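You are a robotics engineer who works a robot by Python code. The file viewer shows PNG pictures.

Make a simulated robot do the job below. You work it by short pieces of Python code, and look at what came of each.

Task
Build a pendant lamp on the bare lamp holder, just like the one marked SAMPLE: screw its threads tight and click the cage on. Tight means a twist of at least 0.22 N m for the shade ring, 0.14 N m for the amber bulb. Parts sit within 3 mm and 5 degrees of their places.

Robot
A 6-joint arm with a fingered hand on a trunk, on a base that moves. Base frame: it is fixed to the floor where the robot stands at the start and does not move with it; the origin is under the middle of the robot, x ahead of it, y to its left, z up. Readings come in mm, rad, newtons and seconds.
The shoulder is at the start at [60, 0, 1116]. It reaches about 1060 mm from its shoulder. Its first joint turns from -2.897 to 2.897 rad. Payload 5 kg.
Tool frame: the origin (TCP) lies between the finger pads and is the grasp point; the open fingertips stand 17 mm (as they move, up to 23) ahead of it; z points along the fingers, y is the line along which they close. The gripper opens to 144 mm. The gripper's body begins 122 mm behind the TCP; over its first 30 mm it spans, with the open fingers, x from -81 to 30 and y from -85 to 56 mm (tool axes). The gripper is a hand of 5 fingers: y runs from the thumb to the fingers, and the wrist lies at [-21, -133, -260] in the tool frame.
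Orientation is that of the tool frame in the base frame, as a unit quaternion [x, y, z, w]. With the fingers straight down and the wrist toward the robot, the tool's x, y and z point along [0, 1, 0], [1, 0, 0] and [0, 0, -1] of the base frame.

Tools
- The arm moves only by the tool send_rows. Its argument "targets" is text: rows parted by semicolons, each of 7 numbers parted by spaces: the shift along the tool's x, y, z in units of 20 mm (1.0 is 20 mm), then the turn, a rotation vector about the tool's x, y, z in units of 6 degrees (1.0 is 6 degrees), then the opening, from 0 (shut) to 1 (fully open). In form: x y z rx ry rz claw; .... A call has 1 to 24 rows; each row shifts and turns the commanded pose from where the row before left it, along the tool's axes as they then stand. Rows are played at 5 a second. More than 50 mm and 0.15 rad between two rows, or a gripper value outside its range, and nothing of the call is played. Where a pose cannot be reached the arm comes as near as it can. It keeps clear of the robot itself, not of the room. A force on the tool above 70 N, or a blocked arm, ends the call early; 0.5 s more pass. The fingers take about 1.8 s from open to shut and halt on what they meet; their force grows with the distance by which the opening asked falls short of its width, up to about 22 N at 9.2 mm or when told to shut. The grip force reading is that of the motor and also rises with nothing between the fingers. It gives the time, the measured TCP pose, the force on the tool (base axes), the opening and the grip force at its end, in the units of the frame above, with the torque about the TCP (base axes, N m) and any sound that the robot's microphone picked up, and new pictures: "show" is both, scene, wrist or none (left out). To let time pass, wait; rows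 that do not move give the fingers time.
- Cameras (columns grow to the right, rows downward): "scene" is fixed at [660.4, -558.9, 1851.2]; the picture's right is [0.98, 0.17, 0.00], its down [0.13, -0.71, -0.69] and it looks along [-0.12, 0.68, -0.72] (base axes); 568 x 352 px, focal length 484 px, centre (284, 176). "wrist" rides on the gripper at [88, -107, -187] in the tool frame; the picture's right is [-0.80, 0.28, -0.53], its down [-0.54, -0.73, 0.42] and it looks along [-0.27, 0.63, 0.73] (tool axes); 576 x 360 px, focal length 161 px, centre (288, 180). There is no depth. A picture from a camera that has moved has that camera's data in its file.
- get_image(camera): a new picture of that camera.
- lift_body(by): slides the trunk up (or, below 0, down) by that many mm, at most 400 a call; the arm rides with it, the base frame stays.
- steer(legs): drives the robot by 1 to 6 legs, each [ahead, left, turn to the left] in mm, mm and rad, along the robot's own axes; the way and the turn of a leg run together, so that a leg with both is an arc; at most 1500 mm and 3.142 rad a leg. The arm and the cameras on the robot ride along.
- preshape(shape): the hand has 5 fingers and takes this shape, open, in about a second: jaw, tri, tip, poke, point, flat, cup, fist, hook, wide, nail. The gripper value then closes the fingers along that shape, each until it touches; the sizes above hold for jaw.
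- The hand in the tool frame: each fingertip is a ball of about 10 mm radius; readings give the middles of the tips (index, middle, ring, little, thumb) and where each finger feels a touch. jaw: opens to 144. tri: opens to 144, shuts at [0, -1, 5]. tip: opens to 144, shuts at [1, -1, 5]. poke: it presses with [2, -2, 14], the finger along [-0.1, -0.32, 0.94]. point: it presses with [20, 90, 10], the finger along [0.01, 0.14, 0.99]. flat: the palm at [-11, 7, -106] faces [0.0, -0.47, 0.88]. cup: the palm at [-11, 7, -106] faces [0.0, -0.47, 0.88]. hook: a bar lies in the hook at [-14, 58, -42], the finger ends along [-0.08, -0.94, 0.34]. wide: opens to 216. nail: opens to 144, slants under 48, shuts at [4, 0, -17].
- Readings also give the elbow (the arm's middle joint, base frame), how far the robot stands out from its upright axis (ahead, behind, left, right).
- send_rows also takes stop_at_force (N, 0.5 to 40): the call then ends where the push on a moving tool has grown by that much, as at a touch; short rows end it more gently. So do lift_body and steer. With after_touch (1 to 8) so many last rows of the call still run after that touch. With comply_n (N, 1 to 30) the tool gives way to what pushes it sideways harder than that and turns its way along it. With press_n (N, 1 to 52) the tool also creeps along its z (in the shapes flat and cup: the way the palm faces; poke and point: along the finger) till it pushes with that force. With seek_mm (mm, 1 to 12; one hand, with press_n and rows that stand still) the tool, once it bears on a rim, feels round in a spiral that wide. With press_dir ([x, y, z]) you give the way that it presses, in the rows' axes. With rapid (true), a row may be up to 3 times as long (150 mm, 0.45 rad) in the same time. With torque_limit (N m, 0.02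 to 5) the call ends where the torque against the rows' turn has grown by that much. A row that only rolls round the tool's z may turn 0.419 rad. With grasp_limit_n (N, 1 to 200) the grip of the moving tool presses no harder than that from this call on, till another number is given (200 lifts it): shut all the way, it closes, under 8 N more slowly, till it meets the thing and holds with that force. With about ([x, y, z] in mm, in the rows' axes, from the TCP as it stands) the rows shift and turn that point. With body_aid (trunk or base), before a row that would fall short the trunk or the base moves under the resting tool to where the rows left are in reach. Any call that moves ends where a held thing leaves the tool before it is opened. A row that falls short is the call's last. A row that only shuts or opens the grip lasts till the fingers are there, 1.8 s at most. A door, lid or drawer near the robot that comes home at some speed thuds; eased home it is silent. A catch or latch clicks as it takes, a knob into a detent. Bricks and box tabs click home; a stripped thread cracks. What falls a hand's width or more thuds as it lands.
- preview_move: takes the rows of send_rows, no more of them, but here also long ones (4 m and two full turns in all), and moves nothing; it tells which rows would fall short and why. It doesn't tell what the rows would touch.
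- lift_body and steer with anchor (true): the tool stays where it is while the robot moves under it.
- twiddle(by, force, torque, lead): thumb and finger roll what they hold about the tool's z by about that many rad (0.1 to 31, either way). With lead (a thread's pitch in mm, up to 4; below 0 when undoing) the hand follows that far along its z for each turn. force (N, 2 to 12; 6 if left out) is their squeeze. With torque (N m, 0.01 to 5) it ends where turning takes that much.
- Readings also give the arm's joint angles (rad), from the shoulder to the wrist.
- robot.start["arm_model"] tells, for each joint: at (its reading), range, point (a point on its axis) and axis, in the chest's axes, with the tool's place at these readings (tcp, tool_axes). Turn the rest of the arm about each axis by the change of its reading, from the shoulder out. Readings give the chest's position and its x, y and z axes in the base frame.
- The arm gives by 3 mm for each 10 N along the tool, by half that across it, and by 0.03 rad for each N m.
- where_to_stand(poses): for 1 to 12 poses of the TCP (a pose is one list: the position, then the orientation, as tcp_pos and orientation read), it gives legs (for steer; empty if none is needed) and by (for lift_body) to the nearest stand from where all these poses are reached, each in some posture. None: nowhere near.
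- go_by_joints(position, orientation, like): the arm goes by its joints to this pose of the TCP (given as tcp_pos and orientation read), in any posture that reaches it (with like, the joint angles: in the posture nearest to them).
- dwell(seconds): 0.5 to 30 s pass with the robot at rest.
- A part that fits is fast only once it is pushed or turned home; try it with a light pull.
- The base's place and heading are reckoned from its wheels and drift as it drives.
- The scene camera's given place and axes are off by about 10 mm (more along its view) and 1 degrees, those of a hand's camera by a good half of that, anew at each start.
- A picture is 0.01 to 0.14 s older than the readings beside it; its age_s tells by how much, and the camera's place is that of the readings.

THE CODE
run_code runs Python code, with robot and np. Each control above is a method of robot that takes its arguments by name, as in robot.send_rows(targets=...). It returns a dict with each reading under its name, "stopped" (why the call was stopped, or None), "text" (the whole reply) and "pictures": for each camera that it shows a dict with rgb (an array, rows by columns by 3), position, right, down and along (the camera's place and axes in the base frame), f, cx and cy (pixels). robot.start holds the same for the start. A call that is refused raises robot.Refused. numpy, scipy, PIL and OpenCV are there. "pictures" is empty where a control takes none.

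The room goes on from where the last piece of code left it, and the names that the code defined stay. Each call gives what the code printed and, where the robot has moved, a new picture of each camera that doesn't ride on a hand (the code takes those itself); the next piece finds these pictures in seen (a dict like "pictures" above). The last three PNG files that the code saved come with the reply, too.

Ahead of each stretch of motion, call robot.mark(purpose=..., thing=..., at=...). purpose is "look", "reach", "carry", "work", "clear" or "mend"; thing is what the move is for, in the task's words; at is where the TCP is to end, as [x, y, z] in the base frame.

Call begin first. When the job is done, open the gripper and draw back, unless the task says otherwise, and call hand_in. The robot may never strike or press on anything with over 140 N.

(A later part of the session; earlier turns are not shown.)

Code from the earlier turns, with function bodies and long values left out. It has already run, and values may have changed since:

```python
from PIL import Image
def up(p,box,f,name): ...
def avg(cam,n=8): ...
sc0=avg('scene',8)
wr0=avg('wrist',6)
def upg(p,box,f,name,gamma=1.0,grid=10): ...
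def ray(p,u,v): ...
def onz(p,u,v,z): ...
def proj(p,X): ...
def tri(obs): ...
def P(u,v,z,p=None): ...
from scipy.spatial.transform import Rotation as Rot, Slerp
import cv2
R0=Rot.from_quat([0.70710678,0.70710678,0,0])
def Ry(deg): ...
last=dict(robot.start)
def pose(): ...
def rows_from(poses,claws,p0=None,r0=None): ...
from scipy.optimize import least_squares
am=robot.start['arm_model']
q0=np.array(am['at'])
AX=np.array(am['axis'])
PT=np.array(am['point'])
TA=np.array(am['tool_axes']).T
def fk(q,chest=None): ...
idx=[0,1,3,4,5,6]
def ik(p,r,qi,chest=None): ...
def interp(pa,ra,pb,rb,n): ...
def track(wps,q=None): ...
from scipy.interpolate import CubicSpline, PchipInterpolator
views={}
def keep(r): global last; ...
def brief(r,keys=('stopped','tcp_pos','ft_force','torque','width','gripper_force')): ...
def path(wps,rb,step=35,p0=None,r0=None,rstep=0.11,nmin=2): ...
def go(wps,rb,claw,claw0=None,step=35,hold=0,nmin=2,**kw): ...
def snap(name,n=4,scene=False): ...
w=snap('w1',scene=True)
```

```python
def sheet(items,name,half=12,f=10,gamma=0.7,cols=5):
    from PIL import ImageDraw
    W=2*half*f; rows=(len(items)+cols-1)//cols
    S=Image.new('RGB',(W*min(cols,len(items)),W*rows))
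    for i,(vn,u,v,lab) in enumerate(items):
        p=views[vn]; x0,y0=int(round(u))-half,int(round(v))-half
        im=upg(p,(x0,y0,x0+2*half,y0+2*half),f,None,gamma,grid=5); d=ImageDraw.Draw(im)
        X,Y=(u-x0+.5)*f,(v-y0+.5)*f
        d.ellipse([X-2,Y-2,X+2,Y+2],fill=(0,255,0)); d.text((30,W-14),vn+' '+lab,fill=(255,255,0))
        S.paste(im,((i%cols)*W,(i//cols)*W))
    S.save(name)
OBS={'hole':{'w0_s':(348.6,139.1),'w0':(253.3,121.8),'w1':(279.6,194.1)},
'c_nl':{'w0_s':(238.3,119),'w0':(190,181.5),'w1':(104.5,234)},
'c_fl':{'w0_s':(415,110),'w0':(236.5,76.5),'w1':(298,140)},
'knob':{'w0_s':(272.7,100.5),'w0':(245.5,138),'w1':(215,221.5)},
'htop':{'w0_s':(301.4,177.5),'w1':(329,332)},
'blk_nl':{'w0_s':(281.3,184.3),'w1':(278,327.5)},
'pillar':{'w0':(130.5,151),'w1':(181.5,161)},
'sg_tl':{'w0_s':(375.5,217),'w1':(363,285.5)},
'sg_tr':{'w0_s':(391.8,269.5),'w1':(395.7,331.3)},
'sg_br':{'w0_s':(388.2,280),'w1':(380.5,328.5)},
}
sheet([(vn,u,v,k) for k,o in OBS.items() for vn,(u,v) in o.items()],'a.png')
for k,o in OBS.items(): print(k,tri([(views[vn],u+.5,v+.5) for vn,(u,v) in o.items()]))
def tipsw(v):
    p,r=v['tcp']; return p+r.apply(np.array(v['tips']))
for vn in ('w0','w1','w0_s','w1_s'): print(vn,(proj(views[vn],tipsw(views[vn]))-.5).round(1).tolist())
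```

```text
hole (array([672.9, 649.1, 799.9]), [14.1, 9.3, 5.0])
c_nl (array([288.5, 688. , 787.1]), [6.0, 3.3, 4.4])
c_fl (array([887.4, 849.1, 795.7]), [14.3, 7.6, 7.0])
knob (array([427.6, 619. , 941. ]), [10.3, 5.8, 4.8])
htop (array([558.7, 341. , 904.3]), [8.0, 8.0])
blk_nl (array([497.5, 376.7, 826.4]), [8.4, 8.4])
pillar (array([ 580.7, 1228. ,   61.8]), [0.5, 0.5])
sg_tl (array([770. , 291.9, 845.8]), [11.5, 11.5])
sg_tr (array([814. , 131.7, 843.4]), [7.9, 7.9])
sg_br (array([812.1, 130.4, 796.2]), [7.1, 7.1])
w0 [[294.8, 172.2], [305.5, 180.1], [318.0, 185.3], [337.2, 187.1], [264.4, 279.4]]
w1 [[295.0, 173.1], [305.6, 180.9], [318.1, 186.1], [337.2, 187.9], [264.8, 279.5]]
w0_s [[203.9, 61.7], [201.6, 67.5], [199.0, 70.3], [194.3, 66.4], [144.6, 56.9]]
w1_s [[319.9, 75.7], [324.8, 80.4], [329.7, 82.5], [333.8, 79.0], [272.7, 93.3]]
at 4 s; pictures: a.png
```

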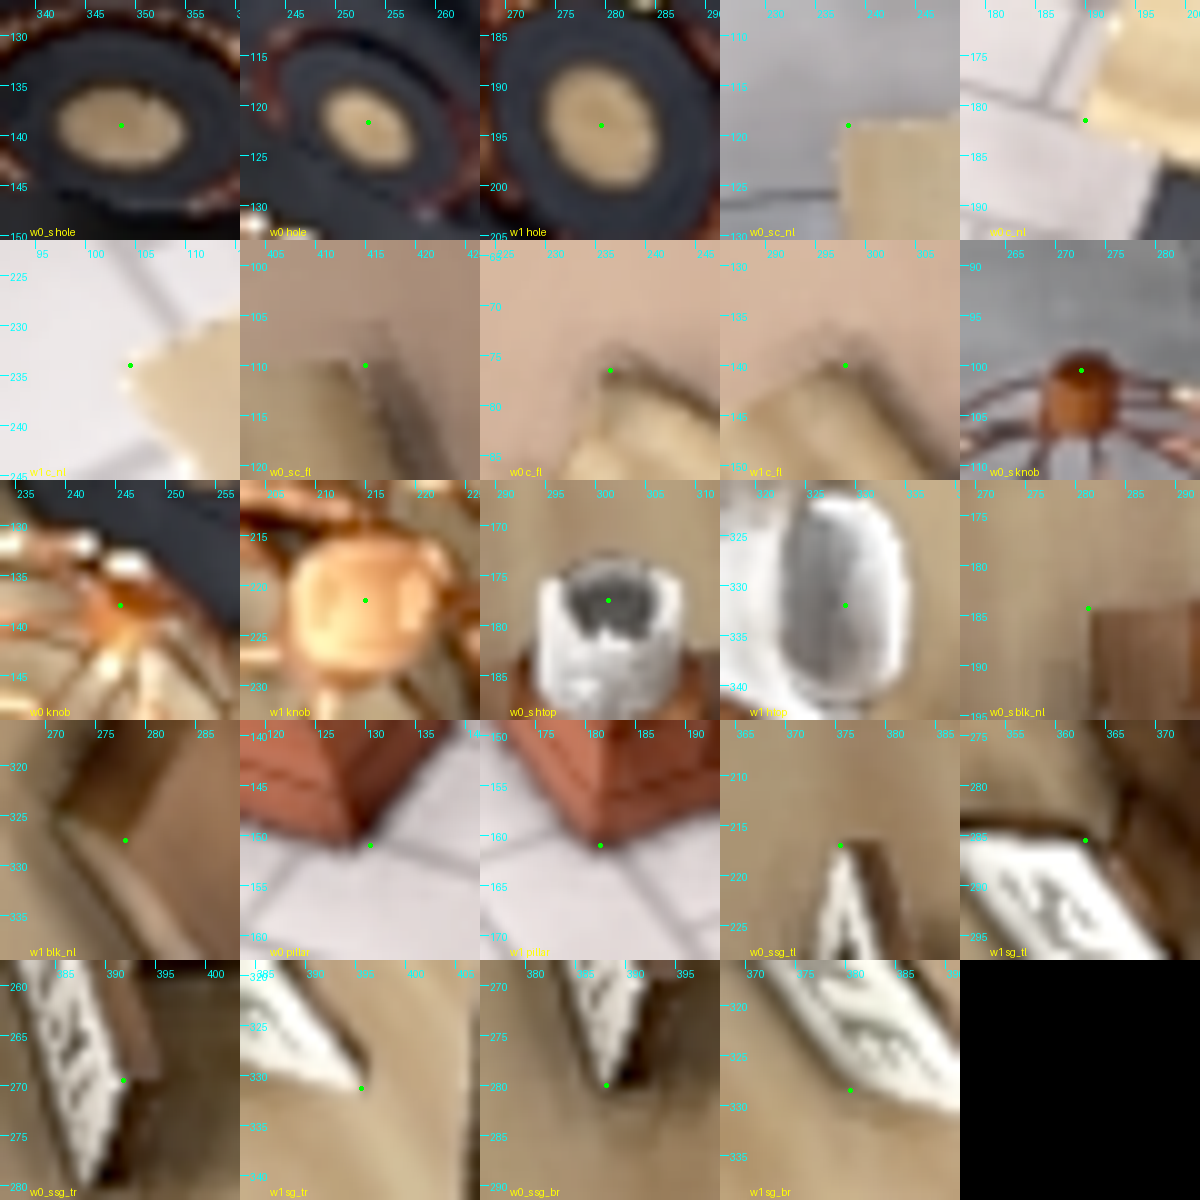

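```python
OBS['c_nl']={'w0_s':(237.5,118.5),'w0':(189.6,181.8),'w1':(104.2,234.6)}
OBS['c_fl']={'w0_s':(413.3,109.5),'w0':(236,77),'w1':(296.7,140)}
OBS['pillar']={'w0':(128.5,151.5),'w1':(181.5,161.3)}
OBS['knob']['w1']=(215.6,221.3)
OBS['htop']['w1']=(328.6,331.6)
OBS['hole']['w1']=(279.5,194.0)
OBS['blk_nl']={'w0_s':(281.3,184.4),'w1':(277.5,327.8)}
it=[]
for vn in ('w0','w1'):
    t=proj(views[vn],tipsw(views[vn]))-.5
    it+=[(vn,*t[0],'index'),(vn,*t[4],'thumb')]
it+=[('w0_s',140.5,60,'thumb'),('w1_s',268.6,96,'thumb'),('w0_s',195,70,'fing'),('w1_s',324,84,'fing')]
sheet(it,'a.png',half=15,f=10,cols=4)
```

```text
at 4 s; pictures: a.png
```

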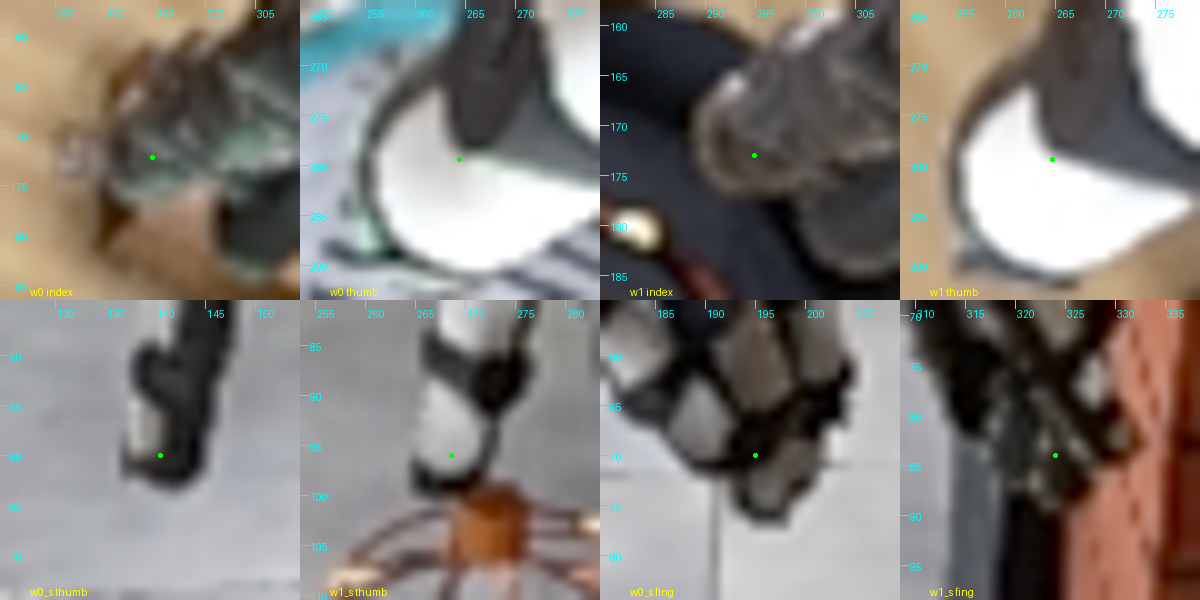

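```python
def corr(vn,cal):
    p=views[vn] if isinstance(vn,str) else vn
    c=cal[:6] if p['f']>300 else cal[6:12]
    M=np.array([p['right'],p['down'],p['along']],float).T
    U,_,Vt=np.linalg.svd(M);M=U@Vt
    M2=M@Rot.from_rotvec(np.radians(c[3:6])).as_matrix()
    q=dict(p); q['position']=np.array(p['position'])+M@c[:3]; q['right'],q['down'],q['along']=M2.T
    return q
PRI=np.array([7,7,14,.7,.7,.7,4,4,6,.45,.45,.45])
TIPOBS=[('w0',0,294.3,172.0,1.),('w1',0,294.3,172.0,1.),('w0',4,264,281.3,1.5),('w1',4,264,281.3,1.5),('w0_s',4,140.7,59.2,1.),('w1_s',4,268.6,95.7,1.)]
ZFIX={'pillar':(0,5)}
ONT={'hole':2,'c_nl':0,'c_fl':0}
def ba(verbose=True):
    names=list(OBS)
    X0=np.concatenate([tri([(views[vn],u+.5,v+.5) for vn,(u,v) in OBS[k].items()])[0] for k in names])
    def f(x,show=False):
        cal=x[:12];zt=x[12];res=list(cal/PRI);C={vn:corr(vn,cal) for vn in views}
        for i,k in enumerate(names):
            X=x[13+3*i:16+3*i];rr={}
            for vn,(u,v) in OBS[k].items():
                e=proj(C[vn],X)-.5-(u,v);res+=list(e/0.5);rr[vn]=e.round(1).tolist()
            if k in ZFIX: res.append((X[2]-ZFIX[k][0])/ZFIX[k][1])
            if k in ONT: res.append((X[2]-zt-ONT[k])/1.)
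            if show: print(k,X.round(1),rr)
        for vn,i,u,v,s in TIPOBS:
            e=proj(C[vn],tipsw(views[vn])[i])-.5-(u,v);res+=list(e/s)
            if show: print('tip',vn,i,e.round(1))
        return np.array(res)
    s=least_squares(f,np.r_[np.zeros(12),795,X0],loss='soft_l1',f_scale=1.5)
    if verbose: f(s.x,True)
    sd=np.sqrt(np.diag(np.linalg.inv(s.jac.T@s.jac)))
    print('cal',s.x[:12].round(2),'\nsd',sd[:13].round(2),'zt',s.x[12].round(1))
    return s.x[:12],s.x[12],{k:s.x[13+3*i:16+3*i] for i,k in enumerate(names)}
CAL,ZT,PTS=ba()
```

```text
hole [681.4 653.  795.9] {'w0_s': [0.2, -0.1], 'w0': [-0.6, 0.8], 'w1': [0.2, 0.0]}
c_nl [292.5 688.8 793.7] {'w0_s': [-0.8, 0.3], 'w0': [-0.2, -1.8], 'w1': [0.1, 0.2]}
c_fl [893.2 855.1 793.5] {'w0_s': [-0.1, -0.1], 'w0': [-0.0, -0.1], 'w1': [0.2, 0.1]}
knob [433.7 620.8 942.1] {'w0_s': [0.3, 0.1], 'w0': [0.3, -0.1], 'w1': [-0.2, -0.0]}
htop [565.7 345.5 906.1] {'w0_s': [0.2, -0.1], 'w1': [-0.1, 0.1]}
blk_nl [504.2 380.8 829. ] {'w0_s': [0.2, -0.0], 'w1': [-0.1, 0.1]}
pillar [5.9400e+02 1.2593e+03 4.0000e-01] {'w0': [-0.0, 0.2], 'w1': [0.1, -0.2]}
sg_tl [779.  294.3 847. ] {'w0_s': [0.8, -0.4], 'w1': [-0.6, 0.9]}
sg_tr [823.2 133.6 845.2] {'w0_s': [-0.2, 0.1], 'w1': [0.2, -0.2]}
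sg_br [821.5 132.4 798.2] {'w0_s': [-0.5, 0.2], 'w1': [0.4, -0.5]}
tip w0 0 [0.3 0.1]
tip w1 0 [0.5 0.9]
tip w0 4 [-0.1 -0.9]
tip w1 4 [ 0.2 -0.9]
tip w0_s 4 [ 0.2 -0.3]
tip w1_s 4 [-0.4  0.3]
cal [ 4.76 -0.9  -8.64  0.22  0.41 -0.37  0.32 -0.3   1.89 -0.1   0.01  0.  ] 
sd [5.93 5.87 8.55 0.25 0.23 0.22 1.24 1.48 1.84 0.22 0.2  0.19 3.49] zt 793.7
at 4 s; pictures: none, as the robot has not moved
```

```python
from PIL import ImageDraw
def circ(c,z,r,n=90):
    a=np.linspace(0,2*np.pi,n,endpoint=False); return np.c_[c[0]+r*np.cos(a),c[1]+r*np.sin(a),np.full(n,z)]
def overlay(vn,curves,name=None,size=600,gamma=0.6,pad=6,box=None):
    C=corr(vn,CAL); uv=[proj(C,c) for c in curves]; al=np.vstack(uv)
    if box is None:
        lo=np.floor(al.min(0)-pad).astype(int);hi=np.ceil(al.max(0)+pad).astype(int);box=(lo[0],lo[1],hi[0],hi[1])
    f=max(1,int(size/max(box[2]-box[0],box[3]-box[1])))
    im=upg(C,box,f,None,gamma);d=ImageDraw.Draw(im)
    cols=[(0,255,0),(255,0,255),(0,160,255),(255,255,0),(255,0,0),(0,255,255)]
    for i,c in enumerate(uv):
        for u,v in c:
            X,Y=(u-box[0])*f,(v-box[1])*f; d.ellipse([X-1,Y-1,X+1,Y+1],fill=cols[i%6])
    if name: im.save(name)
    return im
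def multi(vns,curves,name,size=600,cols=2,**kw):
    ims=[overlay(v,curves,size=size,**kw) for v in vns]
    S=Image.new('RGB',(size*min(cols,len(ims)),size*((len(ims)+cols-1)//cols)))
    for i,im in enumerate(ims): S.paste(im,((i%cols)*size,(i//cols)*size))
    S.save(name)
SH=PTS['hole'][:2]
multi(['w0_s','w0','w1'],[circ(SH,ZT+2,21.5,30),circ(SH,ZT+8,52,50),circ(SH,ZT+60,102),circ(SH,ZT+5,102)],'a.png',size=700)
HO=PTS['htop'][:2]
multi(['w0_s','w1'],[circ(HO,906,20,30),circ(HO,906,14,30),circ(HO,866,20,30),circ(HO,866,27,30),circ(HO,829,25,30)],'b.png',size=700)
```

```text
at 4 s; pictures: a.png, b.png
```

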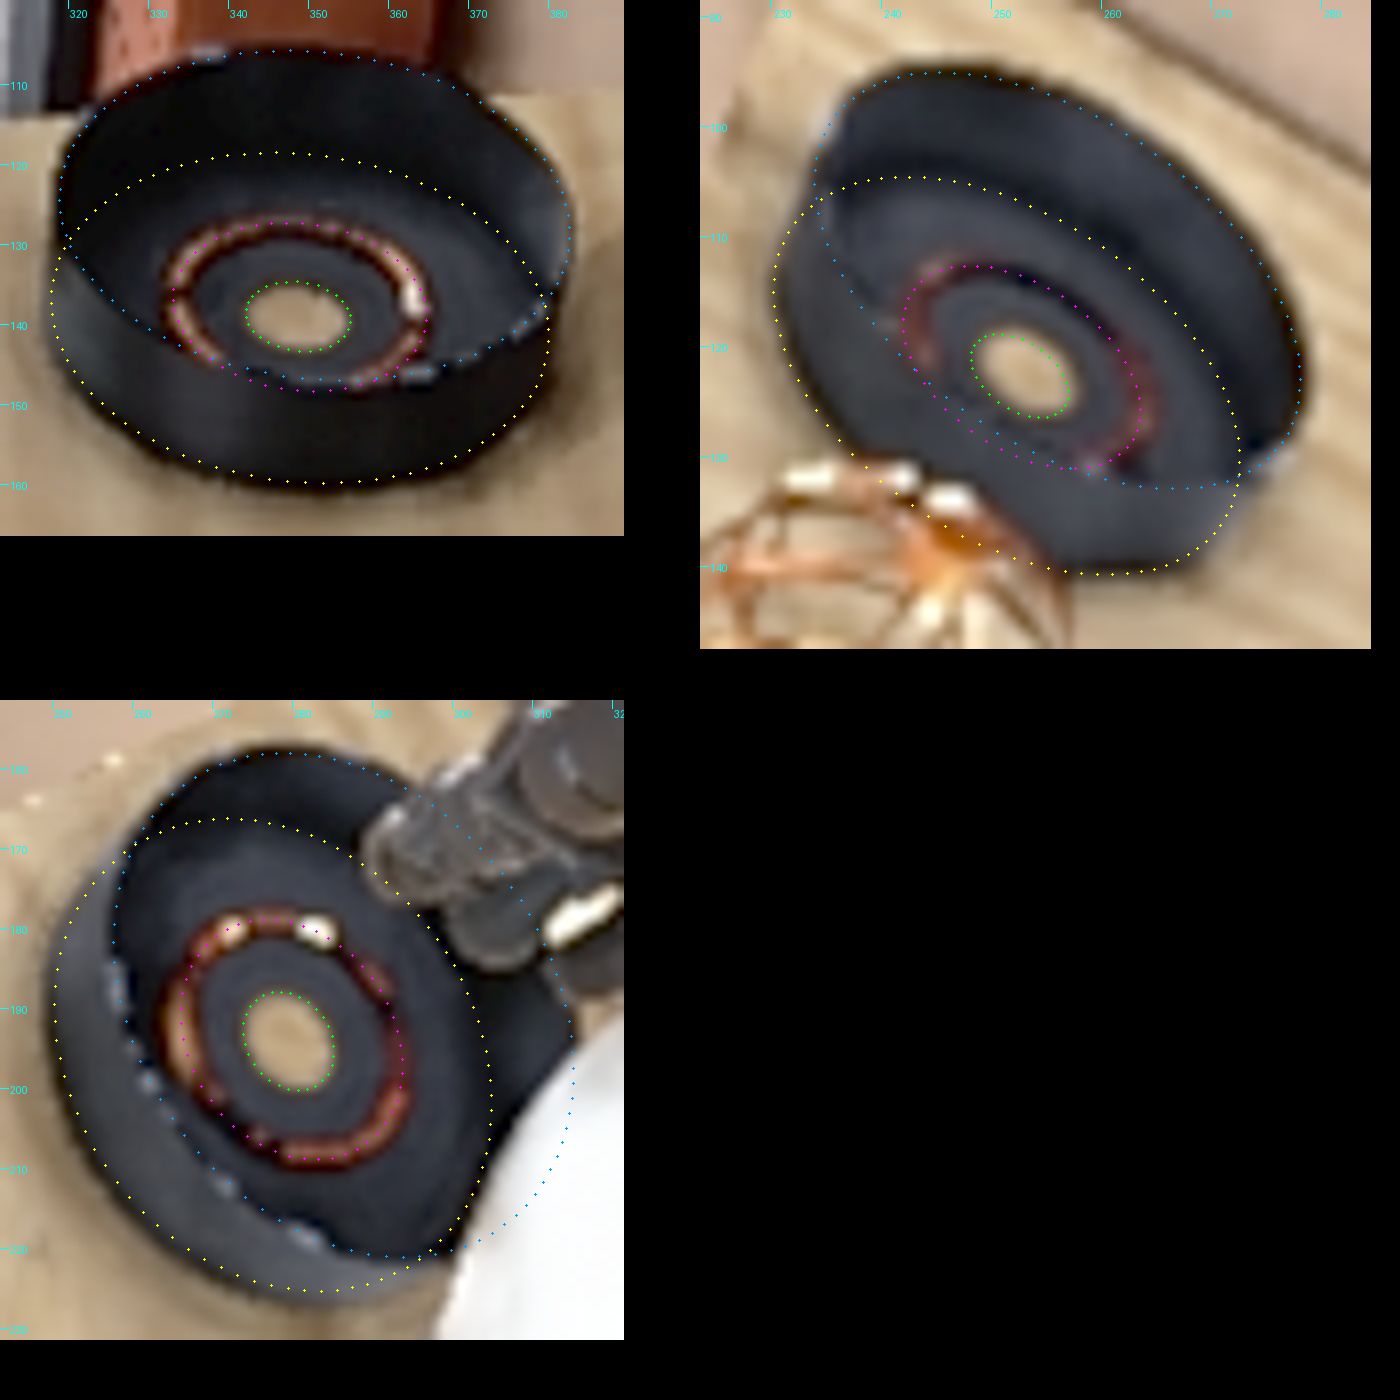

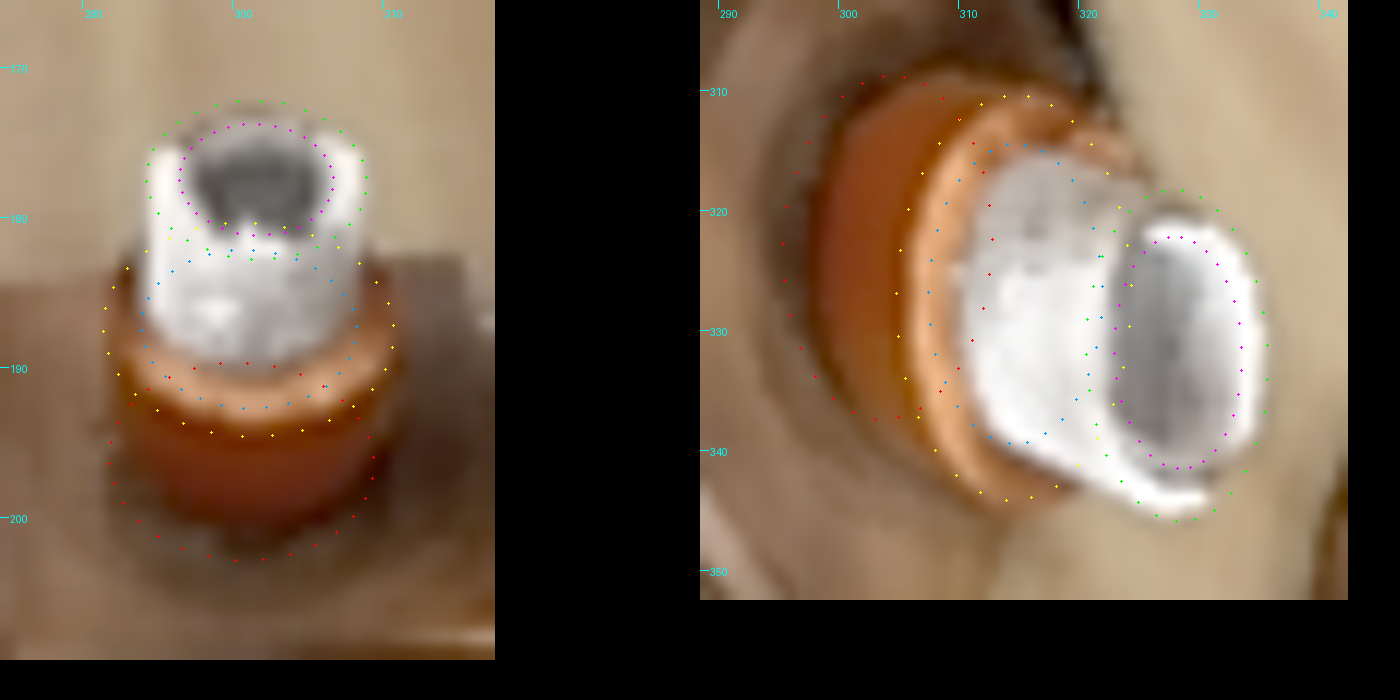

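```python
robot.mark(purpose='reach',thing='shade',at=[681,653,822])
print(robot.preview_move(targets=rows_from([((681,653,900),Ry(45)),((681,653,820),Ry(45))],[1,1]))['text'])
for y in (35,40,45,50): track([('hi',(681,653,900),y),('lo',(681,653,820),y)])
r=keep(robot.preshape(shape='wide')); print(r['text'])
w=snap('w2',scene=True)
upg(views['w2_s'],(230,20,400,170),7,'a.png',0.7)
upg(w,(130,100,450,360),4,'b.png',0.8,grid=20)
```

```text
every row is in reach
fingertips at the last pose, as now bent (base frame): [[729.0, 715.0, 815.0], [747.0, 698.0, 814.0], [764.0, 683.0, 820.0], [778.0, 665.0, 846.0], [619.0, 593.0, 817.0]]
hi 35 [-0.82  1.33  0.    0.34 -0.43  0.98  0.01] 0.0 15 15
lo 35 [-0.82  1.42  0.    0.36 -0.41  0.85  0.08] 0.0 17 16
hi 40 [-0.8   1.33  0.    0.34 -0.34  0.97 -0.12] 0.0 14 14
lo 40 [-0.8   1.42  0.    0.36 -0.31  0.84 -0.06] 0.0 17 16
hi 45 [-0.79  1.36  0.    0.27 -0.27  1.   -0.27] 0.0 8 8
lo 45 [-0.79  1.45  0.    0.31 -0.23  0.86 -0.22] 0.0 11 11
hi 50 [-0.77  1.4   0.    0.21 -0.2   1.04 -0.41] 1.5 0 0
lo 50 [-0.77  1.51  0.    0.21 -0.16  0.92 -0.38] 1.1 0 0
clock: 4.5
tcp_pos: [502.1, 580.8, 1031.0]
orientation: [0.423, 0.906, 0.0, 0.0]
ft_force: [-1.0, 0.2, 0.4]
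torque: [0.02, 0.0, 0.0]
width: 213.5
gripper_force: 0.1
shape: wide
fingertips: [[9.5, 117.0, -23.4], [-16.0, 114.3, -19.9], [-39.3, 115.2, -25.5], [-63.5, 107.7, -50.7], [-0.3, -119.6, -22.0]]
joint angles: [-0.935, 0.476, 0.0, 1.482, -0.435, 0.656, 0.25]
elbow: [174.7, 158.8, 1414.5]
trunk travel left (down, up): [-525.0, 65.0]
robot x, y, heading: [-1.3, -1.1, -0.006]
stands out: [640.0, 319.0, 680.0, 319.0]
chest position: [-0.2, 3.5, 1115.3]
chest axes: [[1.0, 0.0, -0.0007], [0.0, 1.0, -0.0019], [0.0007, 0.0019, 1.0]]
at 5 s; pictures: scene, a.png, b.png
```

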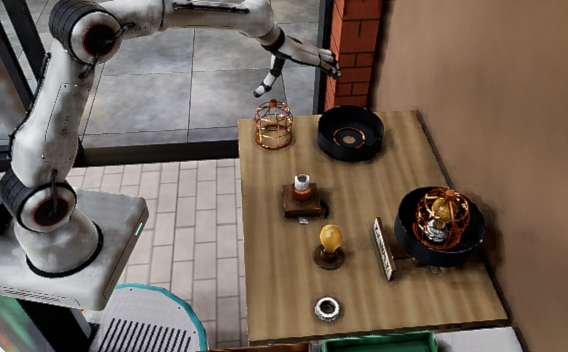

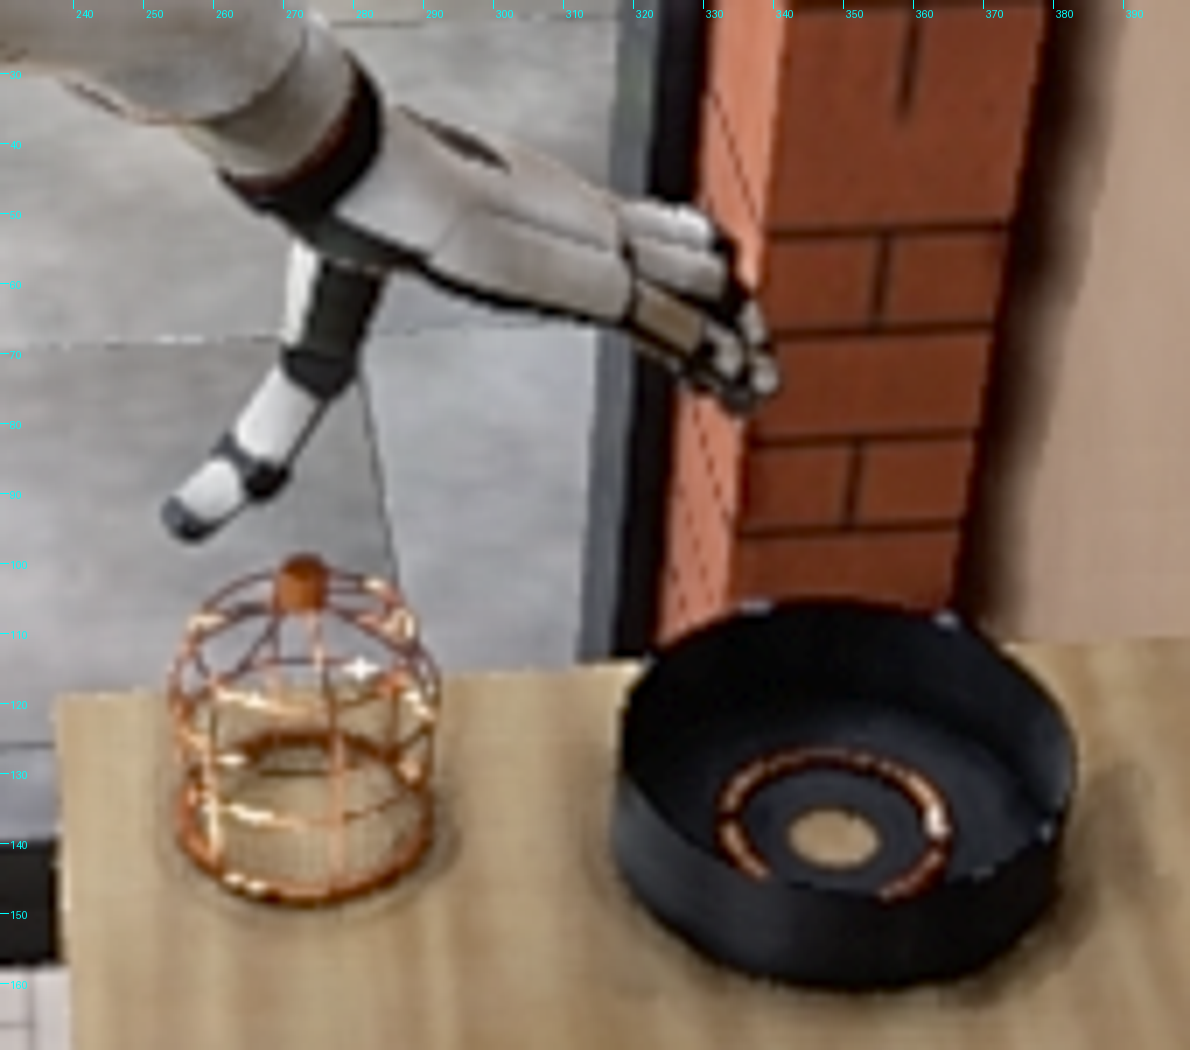

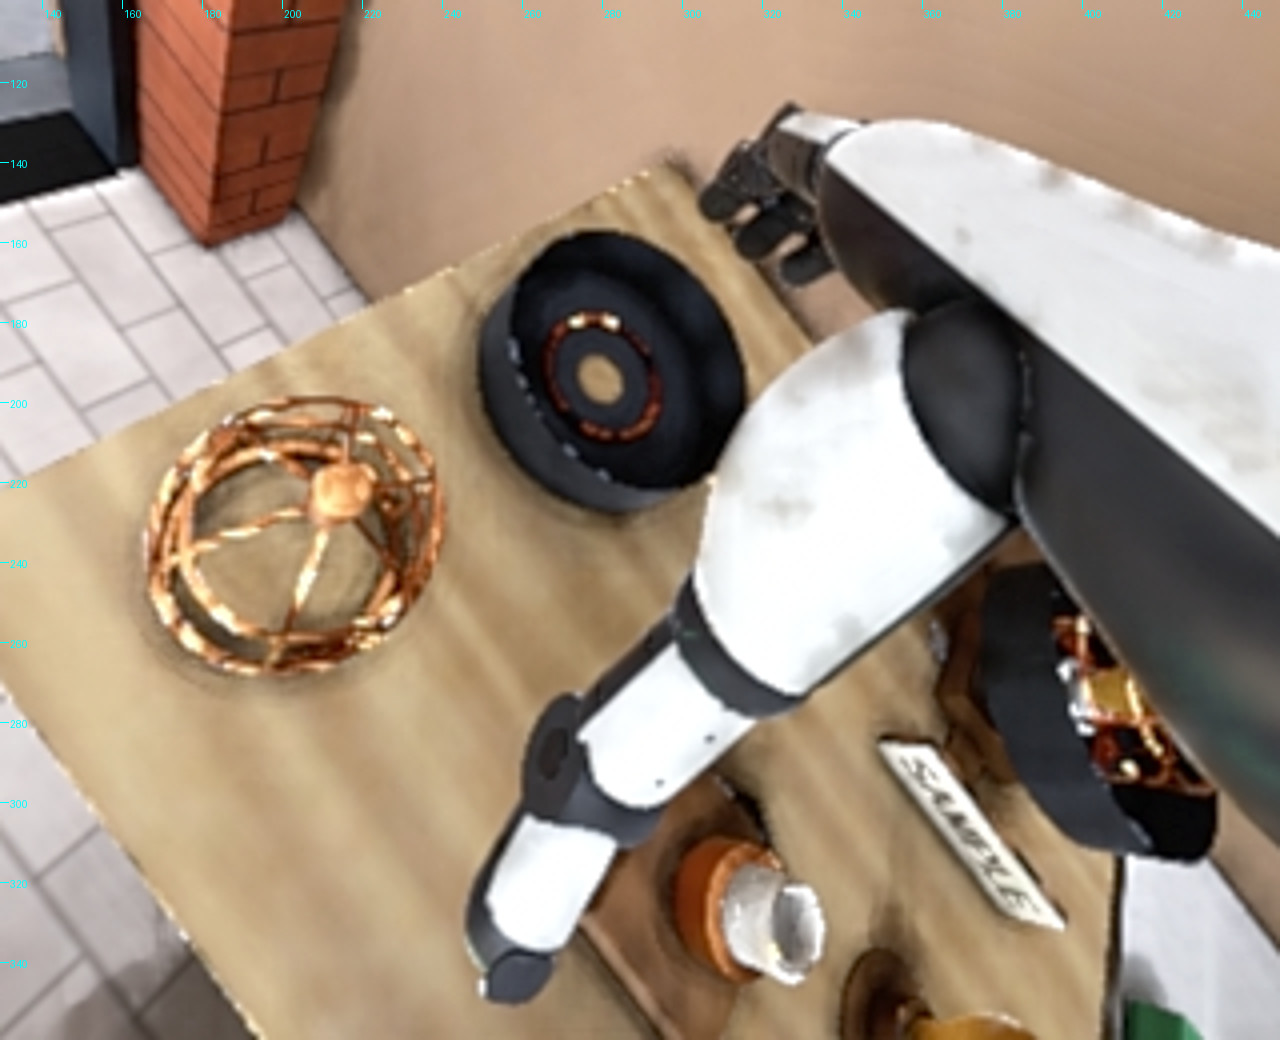

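```python
def Rt(y,t=0): return Ry(y)*Rot.from_euler('x',-t,degrees=True)
def track(wps,q=None):
    q=np.array(last['joint angles']) if q is None else q
    p,r=pose()
    for nm,pb,rb in wps:
        mn=1e9
        for pp,rr in interp(p,r,pb,rb,12):
            q,e,sv=ik(pp,rr,q);mn=min(mn,sv)
        print(nm,q.round(2),round(e,1),round(sv),round(mn));p,r=np.array(pb,float),rb
def fw(y): return np.array([np.cos(np.radians(y)),np.sin(np.radians(y))])
for y,y2 in ((55,55),(60,60),(65,65),(70,70)):
    print(y,y2)
    a=SH-103*fw(y);b=HO-103*fw(y2)
    track([('pre',(*a,900),Rt(y,12)),('grip',(*a,829),Rt(y,12)),('up',(*a,950),Rt(y,12)),('over',(*b,960),Rt(y2,12)),('set',(*b,907),Rt(y2,12)),('up',(*b,990),Rt(y2,12)),('ring',(678,18,900),Rt(65,0))])
```

```text
55 55
pre [-0.71  0.76  0.    1.46  1.12  0.24 -1.4 ] 0.0 24 23
grip [-0.71  0.88  0.    1.45  1.66  0.22 -1.94] 0.0 21 21
up [-0.71  0.69  0.    1.45  0.79  0.29 -1.09] 0.0 31 21
over [-0.26  0.08  0.    2.33  1.4   0.59 -2.2 ] 0.0 60 29
set [-0.26  0.21  0.    2.35  1.65  0.61 -2.5 ] 0.0 60 59
up [-0.26  0.01  0.    2.31  1.25  0.6  -2.03] 0.0 62 59
ring [ 0.19  0.63  0.    1.59  0.52  1.09 -2.13] 0.0 103 68
60 60
pre [-0.67  0.78  0.    1.42  1.09  0.35 -1.51] 0.0 35 32
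grip [-0.67  0.9   0.    1.41  1.44  0.33 -1.86] 0.0 31 31
up [-0.67  0.71  0.    1.4   0.86  0.4  -1.29] 0.0 41 31
over [-0.22  0.12  0.    2.27  1.27  0.69 -2.22] 0.0 71 40
set [-0.22  0.24  0.    2.29  1.48  0.69 -2.47] 0.0 69 69
up [-0.22  0.06  0.    2.25  1.15  0.71 -2.08] 0.0 74 69
ring [ 0.19  0.63  0.    1.59  0.52  1.09 -2.13] 0.0 103 79
65 65
pre [-0.63  0.82  0.    1.36  1.03  0.47 -1.58] 0.0 46 39
grip [-0.63  0.93  0.    1.35  1.28  0.44 -1.84] 0.0 41 41
up [-0.63  0.75  0.    1.35  0.86  0.52 -1.42] 0.0 52 41
over [-0.18  0.17  0.    2.21  1.15  0.79 -2.25] 0.0 82 52
set [-0.18  0.29  0.    2.23  1.32  0.77 -2.46] 0.0 78 78
up [-0.18  0.11  0.    2.19  1.05  0.82 -2.14] 0.0 86 78
ring [ 0.19  0.63  0.    1.59  0.52  1.09 -2.13] 0.0 103 89
70 70
pre [-0.6   0.86  0.    1.29  0.96  0.59 -1.64] 0.0 56 46
grip [-0.6   0.97  0.    1.27  1.15  0.55 -1.83] 0.0 51 51
up [-0.6   0.79  0.    1.27  0.83  0.64 -1.51] 0.0 61 51
over [-0.15  0.22  0.    2.14  1.04  0.89 -2.28] 0.0 93 62
set [-0.15  0.33  0.    2.16  1.19  0.85 -2.45] 0.0 87 87
up [-0.15  0.17  0.    2.12  0.96  0.92 -2.19] 0.0 97 88
ring [ 0.19  0.63  0.    1.59  0.52  1.09 -2.13] 0.0 103 99
at 5 s; pictures: none, as the robot has not moved
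```

```python
def lf(y): return np.array([-np.sin(np.radians(y)),np.cos(np.radians(y))])
G=SH-103*fw(65)+5*lf(65)
robot.mark(purpose='reach',thing='shade',at=[*G.round(1),829])
keep(robot.preshape(shape='jaw'))
r=go([(590,570,985),(*G,895)],Rt(65,12),0.42,claw0=1,step=28)
print(r['fingertips'],r['joint angles'])
w=snap('w3',scene=True)
upg(w,(130,100,450,360),4,'a.png',0.7,grid=20)
multi(['w3','w3_s'],[circ(SH,ZT+2,21,30),circ(SH,ZT+8,52,50),circ(SH,ZT+60,103),circ(SH,ZT+2,103)],'b.png',size=800)
```

```text
{'stopped': None, 'tcp_pos': [630.2, 562.9, 897.5], 'ft_force': [0.1, 1.1, 0.9], 'torque': [-0.04, 0.03, 0.01], 'width': 61.7, 'gripper_force': 8.0} rpy [ -0.19 -11.92  65.05]
[[7.3, 37.5, 5.5], [-15.1, 40.0, 4.6], [-38.9, 41.3, 0.5], [-61.1, 45.0, -16.9], [0.3, -41.5, 4.2]] [-0.648, 0.806, 0.0, 1.388, 1.079, 0.45, -1.614]
at 8 s; pictures: scene, a.png, b.png
```

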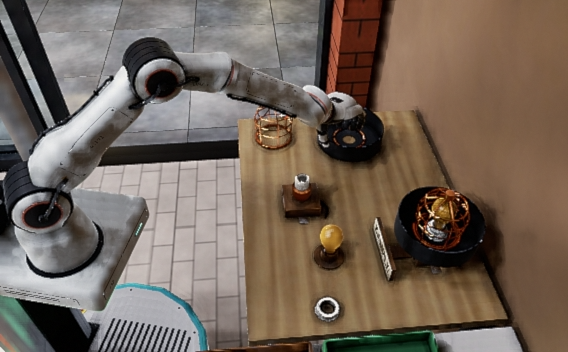

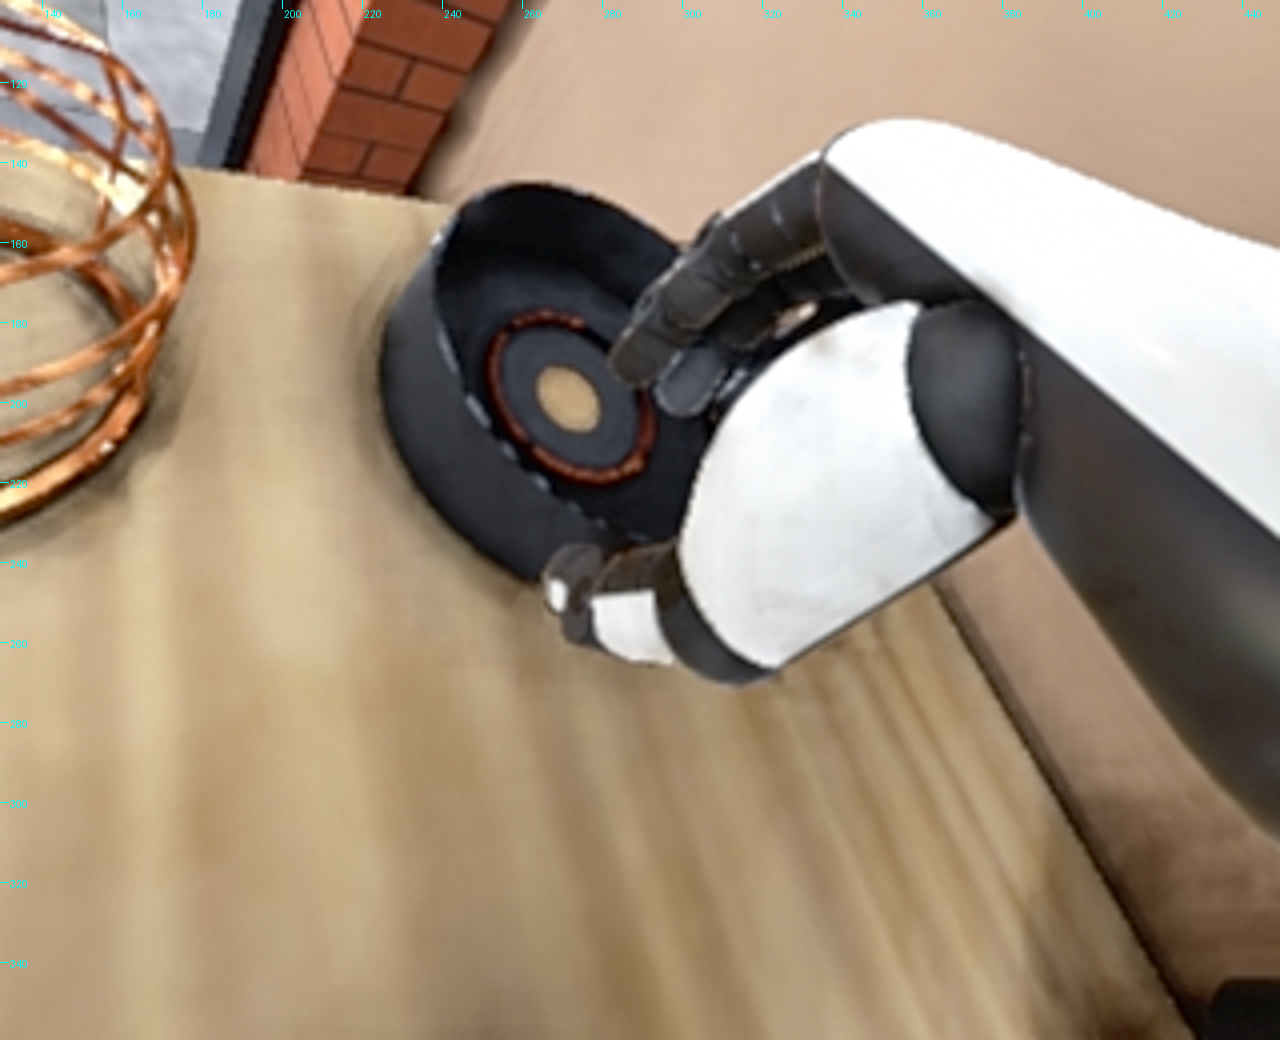

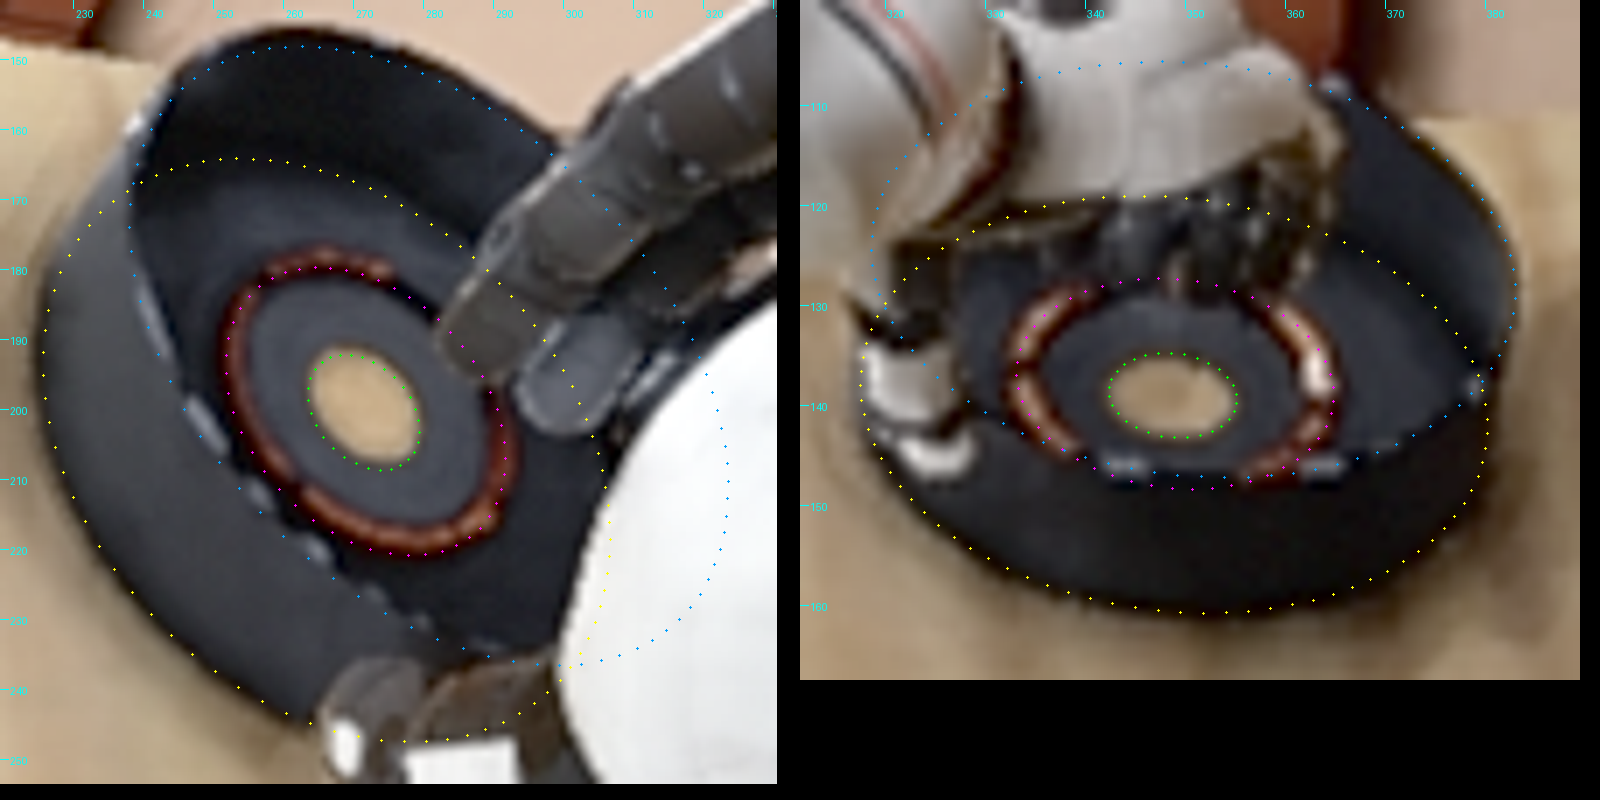

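```python
def blob(vn,u,v,half=14):
    a=views[vn]['rgb'].astype(float); x0,y0=int(u)-half,int(v)-half
    g=a[y0:y0+2*half,x0:x0+2*half].mean(2); F=8
    G_=cv2.resize(g,None,fx=F,fy=F,interpolation=cv2.INTER_CUBIC)
    c=(int((v-y0+.5)*F),int((u-x0+.5)*F)); hi=np.median(G_[c[0]-12:c[0]+12,c[1]-12:c[1]+12]); lo=np.percentile(G_,40)
    n,lab=cv2.connectedComponents((G_>(hi+lo)/2).astype(np.uint8)); m=lab==lab[c]
    yy,xx=np.nonzero(m); return (round(x0+(xx.mean()+.5)/F-.5,2),round(y0+(yy.mean()+.5)/F-.5,2))
OBS['hole']['w3']=(271.3,199.2); OBS['hole']['w2']=(279.3,193.7)
for vn,(u,v) in list(OBS['hole'].items()): OBS['hole'][vn]=blob(vn,u,v)
print(OBS['hole'])
TIPOBS+=[('w2_s',4,256.6,93.3,1.)]
CAL,ZT,PTS=ba(); SH=PTS['hole'][:2]; HO=PTS['htop'][:2]
upg(views['w3'],(0,0,576,360),2,'a.png',0.8,grid=50)
```

```text
{'w0_s': (np.float64(348.73), np.float64(139.41)), 'w0': (np.float64(253.29), np.float64(122.29)), 'w1': (np.float64(279.73), np.float64(194.24)), 'w3': (np.float64(271.7), np.float64(199.47)), 'w2': (np.float64(279.71), np.float64(194.38))}
hole [680.  652.8 798. ] {'w0_s': [0.1, -0.3], 'w0': [-0.5, 0.5], 'w1': [0.0, -0.1], 'w3': [0.0, 0.4], 'w2': [0.1, -0.1]}
c_nl [292.6 688.8 795.7] {'w0_s': [-0.7, 0.3], 'w0': [-0.1, -1.9], 'w1': [0.0, 0.1]}
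c_fl [891.1 855.  795.7] {'w0_s': [-0.1, -0.0], 'w0': [-0.0, -0.1], 'w1': [0.2, 0.0]}
knob [433.1 620.9 943.6] {'w0_s': [0.3, 0.1], 'w0': [0.4, -0.1], 'w1': [-0.3, -0.1]}
htop [564.9 346.6 907.4] {'w0_s': [0.2, -0.1], 'w1': [-0.1, 0.1]}
blk_nl [503.6 381.9 830.5] {'w0_s': [0.2, -0.0], 'w1': [-0.1, 0.1]}
pillar [5.9470e+02 1.2607e+03 7.0000e-01] {'w0': [-0.1, 0.3], 'w1': [0.2, -0.1]}
sg_tl [777.5 295.7 848.5] {'w0_s': [0.8, -0.4], 'w1': [-0.6, 0.9]}
sg_tr [821.6 135.6 846.5] {'w0_s': [-0.2, 0.1], 'w1': [0.2, -0.2]}
sg_br [819.9 134.5 799.7] {'w0_s': [-0.5, 0.2], 'w1': [0.4, -0.5]}
tip w0 0 [0.3 0.2]
tip w1 0 [0.5 1.1]
tip w0 4 [-0. -1.]
tip w1 4 [ 0.3 -1. ]
tip w0_s 4 [ 0.  -0.2]
tip w1_s 4 [-0.2  0.6]
tip w2_s 4 [ 0.1 -0.2]
cal [ 4.6  -0.5  -4.15  0.31  0.4  -0.43  0.29 -0.14  1.47 -0.03  0.02  0.02] 
sd [5.68 5.73 7.28 0.23 0.22 0.21 1.19 1.45 1.78 0.2  0.19 0.18 2.73] zt 795.8
at 8 s; pictures: a.png
```

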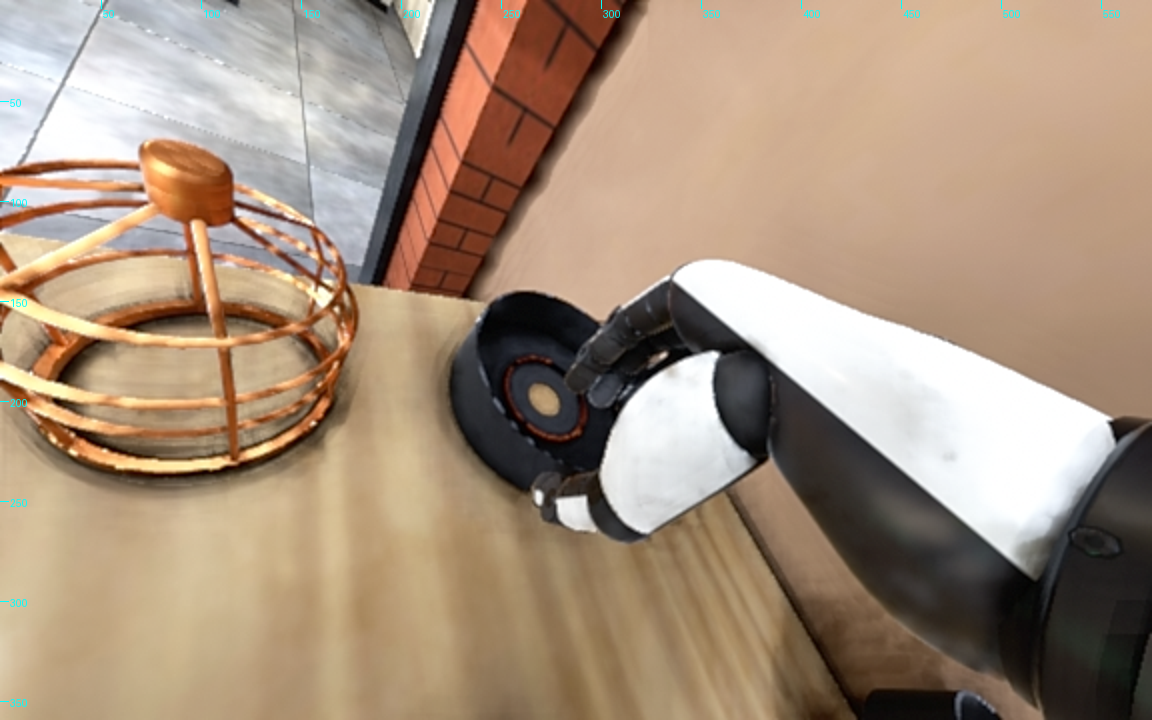

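```python
G=SH-102*fw(65)+5*lf(65)
r=go([(*G,829)],Rt(65,12),0.42,step=18)
F0=robot.send_rows  # alias only
print(r['text'])
w=snap('w4')
overlay('w4',[circ(SH,ZT+2,21,30),circ(SH,ZT+8,52,50),circ(SH,ZT+60,103),circ(SH,ZT+2,103)],'b.png',size=900)
```

```text
{'stopped': None, 'tcp_pos': [632.6, 559.1, 828.2], 'ft_force': [-0.6, -0.8, 0.4], 'torque': [0.07, 0.01, -0.01], 'width': 60.3, 'gripper_force': 0.0} rpy [-6.000e-02 -1.189e+01  6.492e+01]
clock: 9.4
tcp_pos: [632.6, 559.1, 828.2]
orientation: [0.216, 0.971, 0.101, 0.023]
ft_force: [-0.6, -0.8, 0.4]
torque: [0.07, 0.01, -0.01]
width: 60.3
gripper_force: 0.0
shape: jaw
fingertips: [[7.8, 40.2, 6.2], [-14.6, 39.8, 6.7], [-38.9, 41.3, 0.5], [-60.6, 44.3, -16.9], [0.3, -41.5, 4.2]]
joint angles: [-0.639, 0.922, 0.0, 1.375, 1.332, 0.428, -1.876]
elbow: [306.5, 181.3, 1299.2]
joints allow a turn about the tool's z of: [0.349, -1.047]
trunk travel left (down, up): [-525.0, 65.0]
robot x, y, heading: [-1.3, -1.1, -0.006]
stands out: [726.0, 319.0, 630.0, 319.0]
chest position: [1.5, 3.1, 1115.6]
chest axes: [[1.0, 0.0, -0.0013], [0.0, 1.0, -0.0018], [0.0013, 0.0018, 1.0]]
at 9 s; pictures: scene, b.png
```

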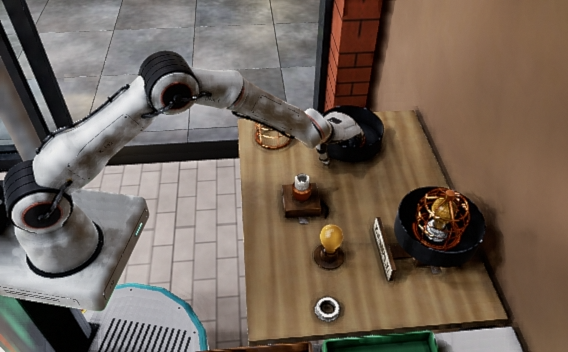

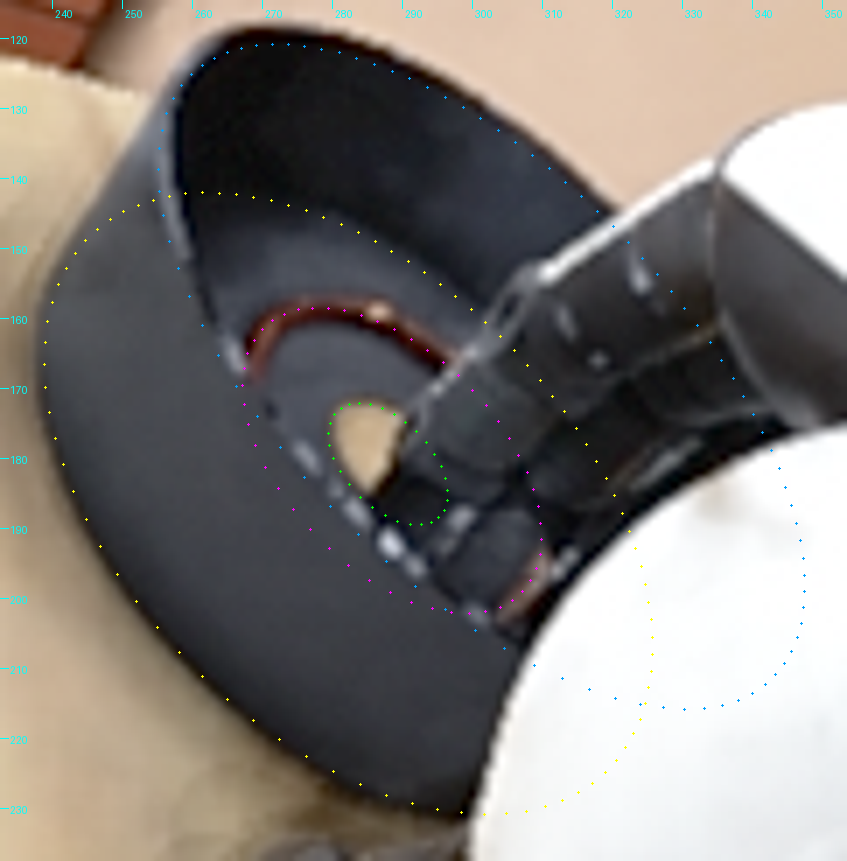

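```python
r=keep(robot.send_rows(targets='0 0.1 0 0 0 0 0.25; 0 0 0 0 0 0 0; 0 0 0 0 0 0 0; 0 0 0 0 0 0 0'))
print(r['text'])
w=snap('w5',scene=True)
overlay('w5',[circ(SH,ZT+2,21,30),circ(SH,ZT+8,52,50),circ(SH,ZT+62,103),circ(SH,ZT+2,103)],'b.png',size=900,pad=20)
```

```text
clock: 13.1
tcp_pos: [633.8, 562.1, 827.7]
orientation: [0.216, 0.971, 0.101, 0.023]
ft_force: [0.2, 0.1, 0.2]
mean force: [-0.06, 0.33, -0.03]
torque: [-0.03, 0.06, 0.03]
width: 0.5
gripper_force: 15.5
shape: jaw
fingertips: [[8.4, 8.1, 4.7], [-16.1, 6.4, 4.7], [-39.4, 8.7, 1.1], [-60.0, 21.5, -17.0], [0.6, -13.6, 4.3]]
touch: [[11.5, 1.1, 3.6], [-14.8, -1.8, 2.5], [-41.7, 2.1, -1.9], -, [-0.3, -4.9, 6.2]]
joint angles: [-0.641, 0.927, 0.0, 1.363, 1.314, 0.428, -1.857]
elbow: [305.2, 182.3, 1295.0]
joints allow a turn about the tool's z of: [0.349, -0.873]
trunk travel left (down, up): [-525.0, 65.0]
robot x, y, heading: [-1.3, -1.1, -0.006]
stands out: [724.0, 319.0, 610.0, 319.0]
chest position: [1.7, 3.3, 1115.5]
chest axes: [[1.0, 0.0, -0.0014], [0.0, 1.0, -0.0019], [0.0014, 0.0019, 1.0]]
at 13 s; pictures: scene, b.png
```

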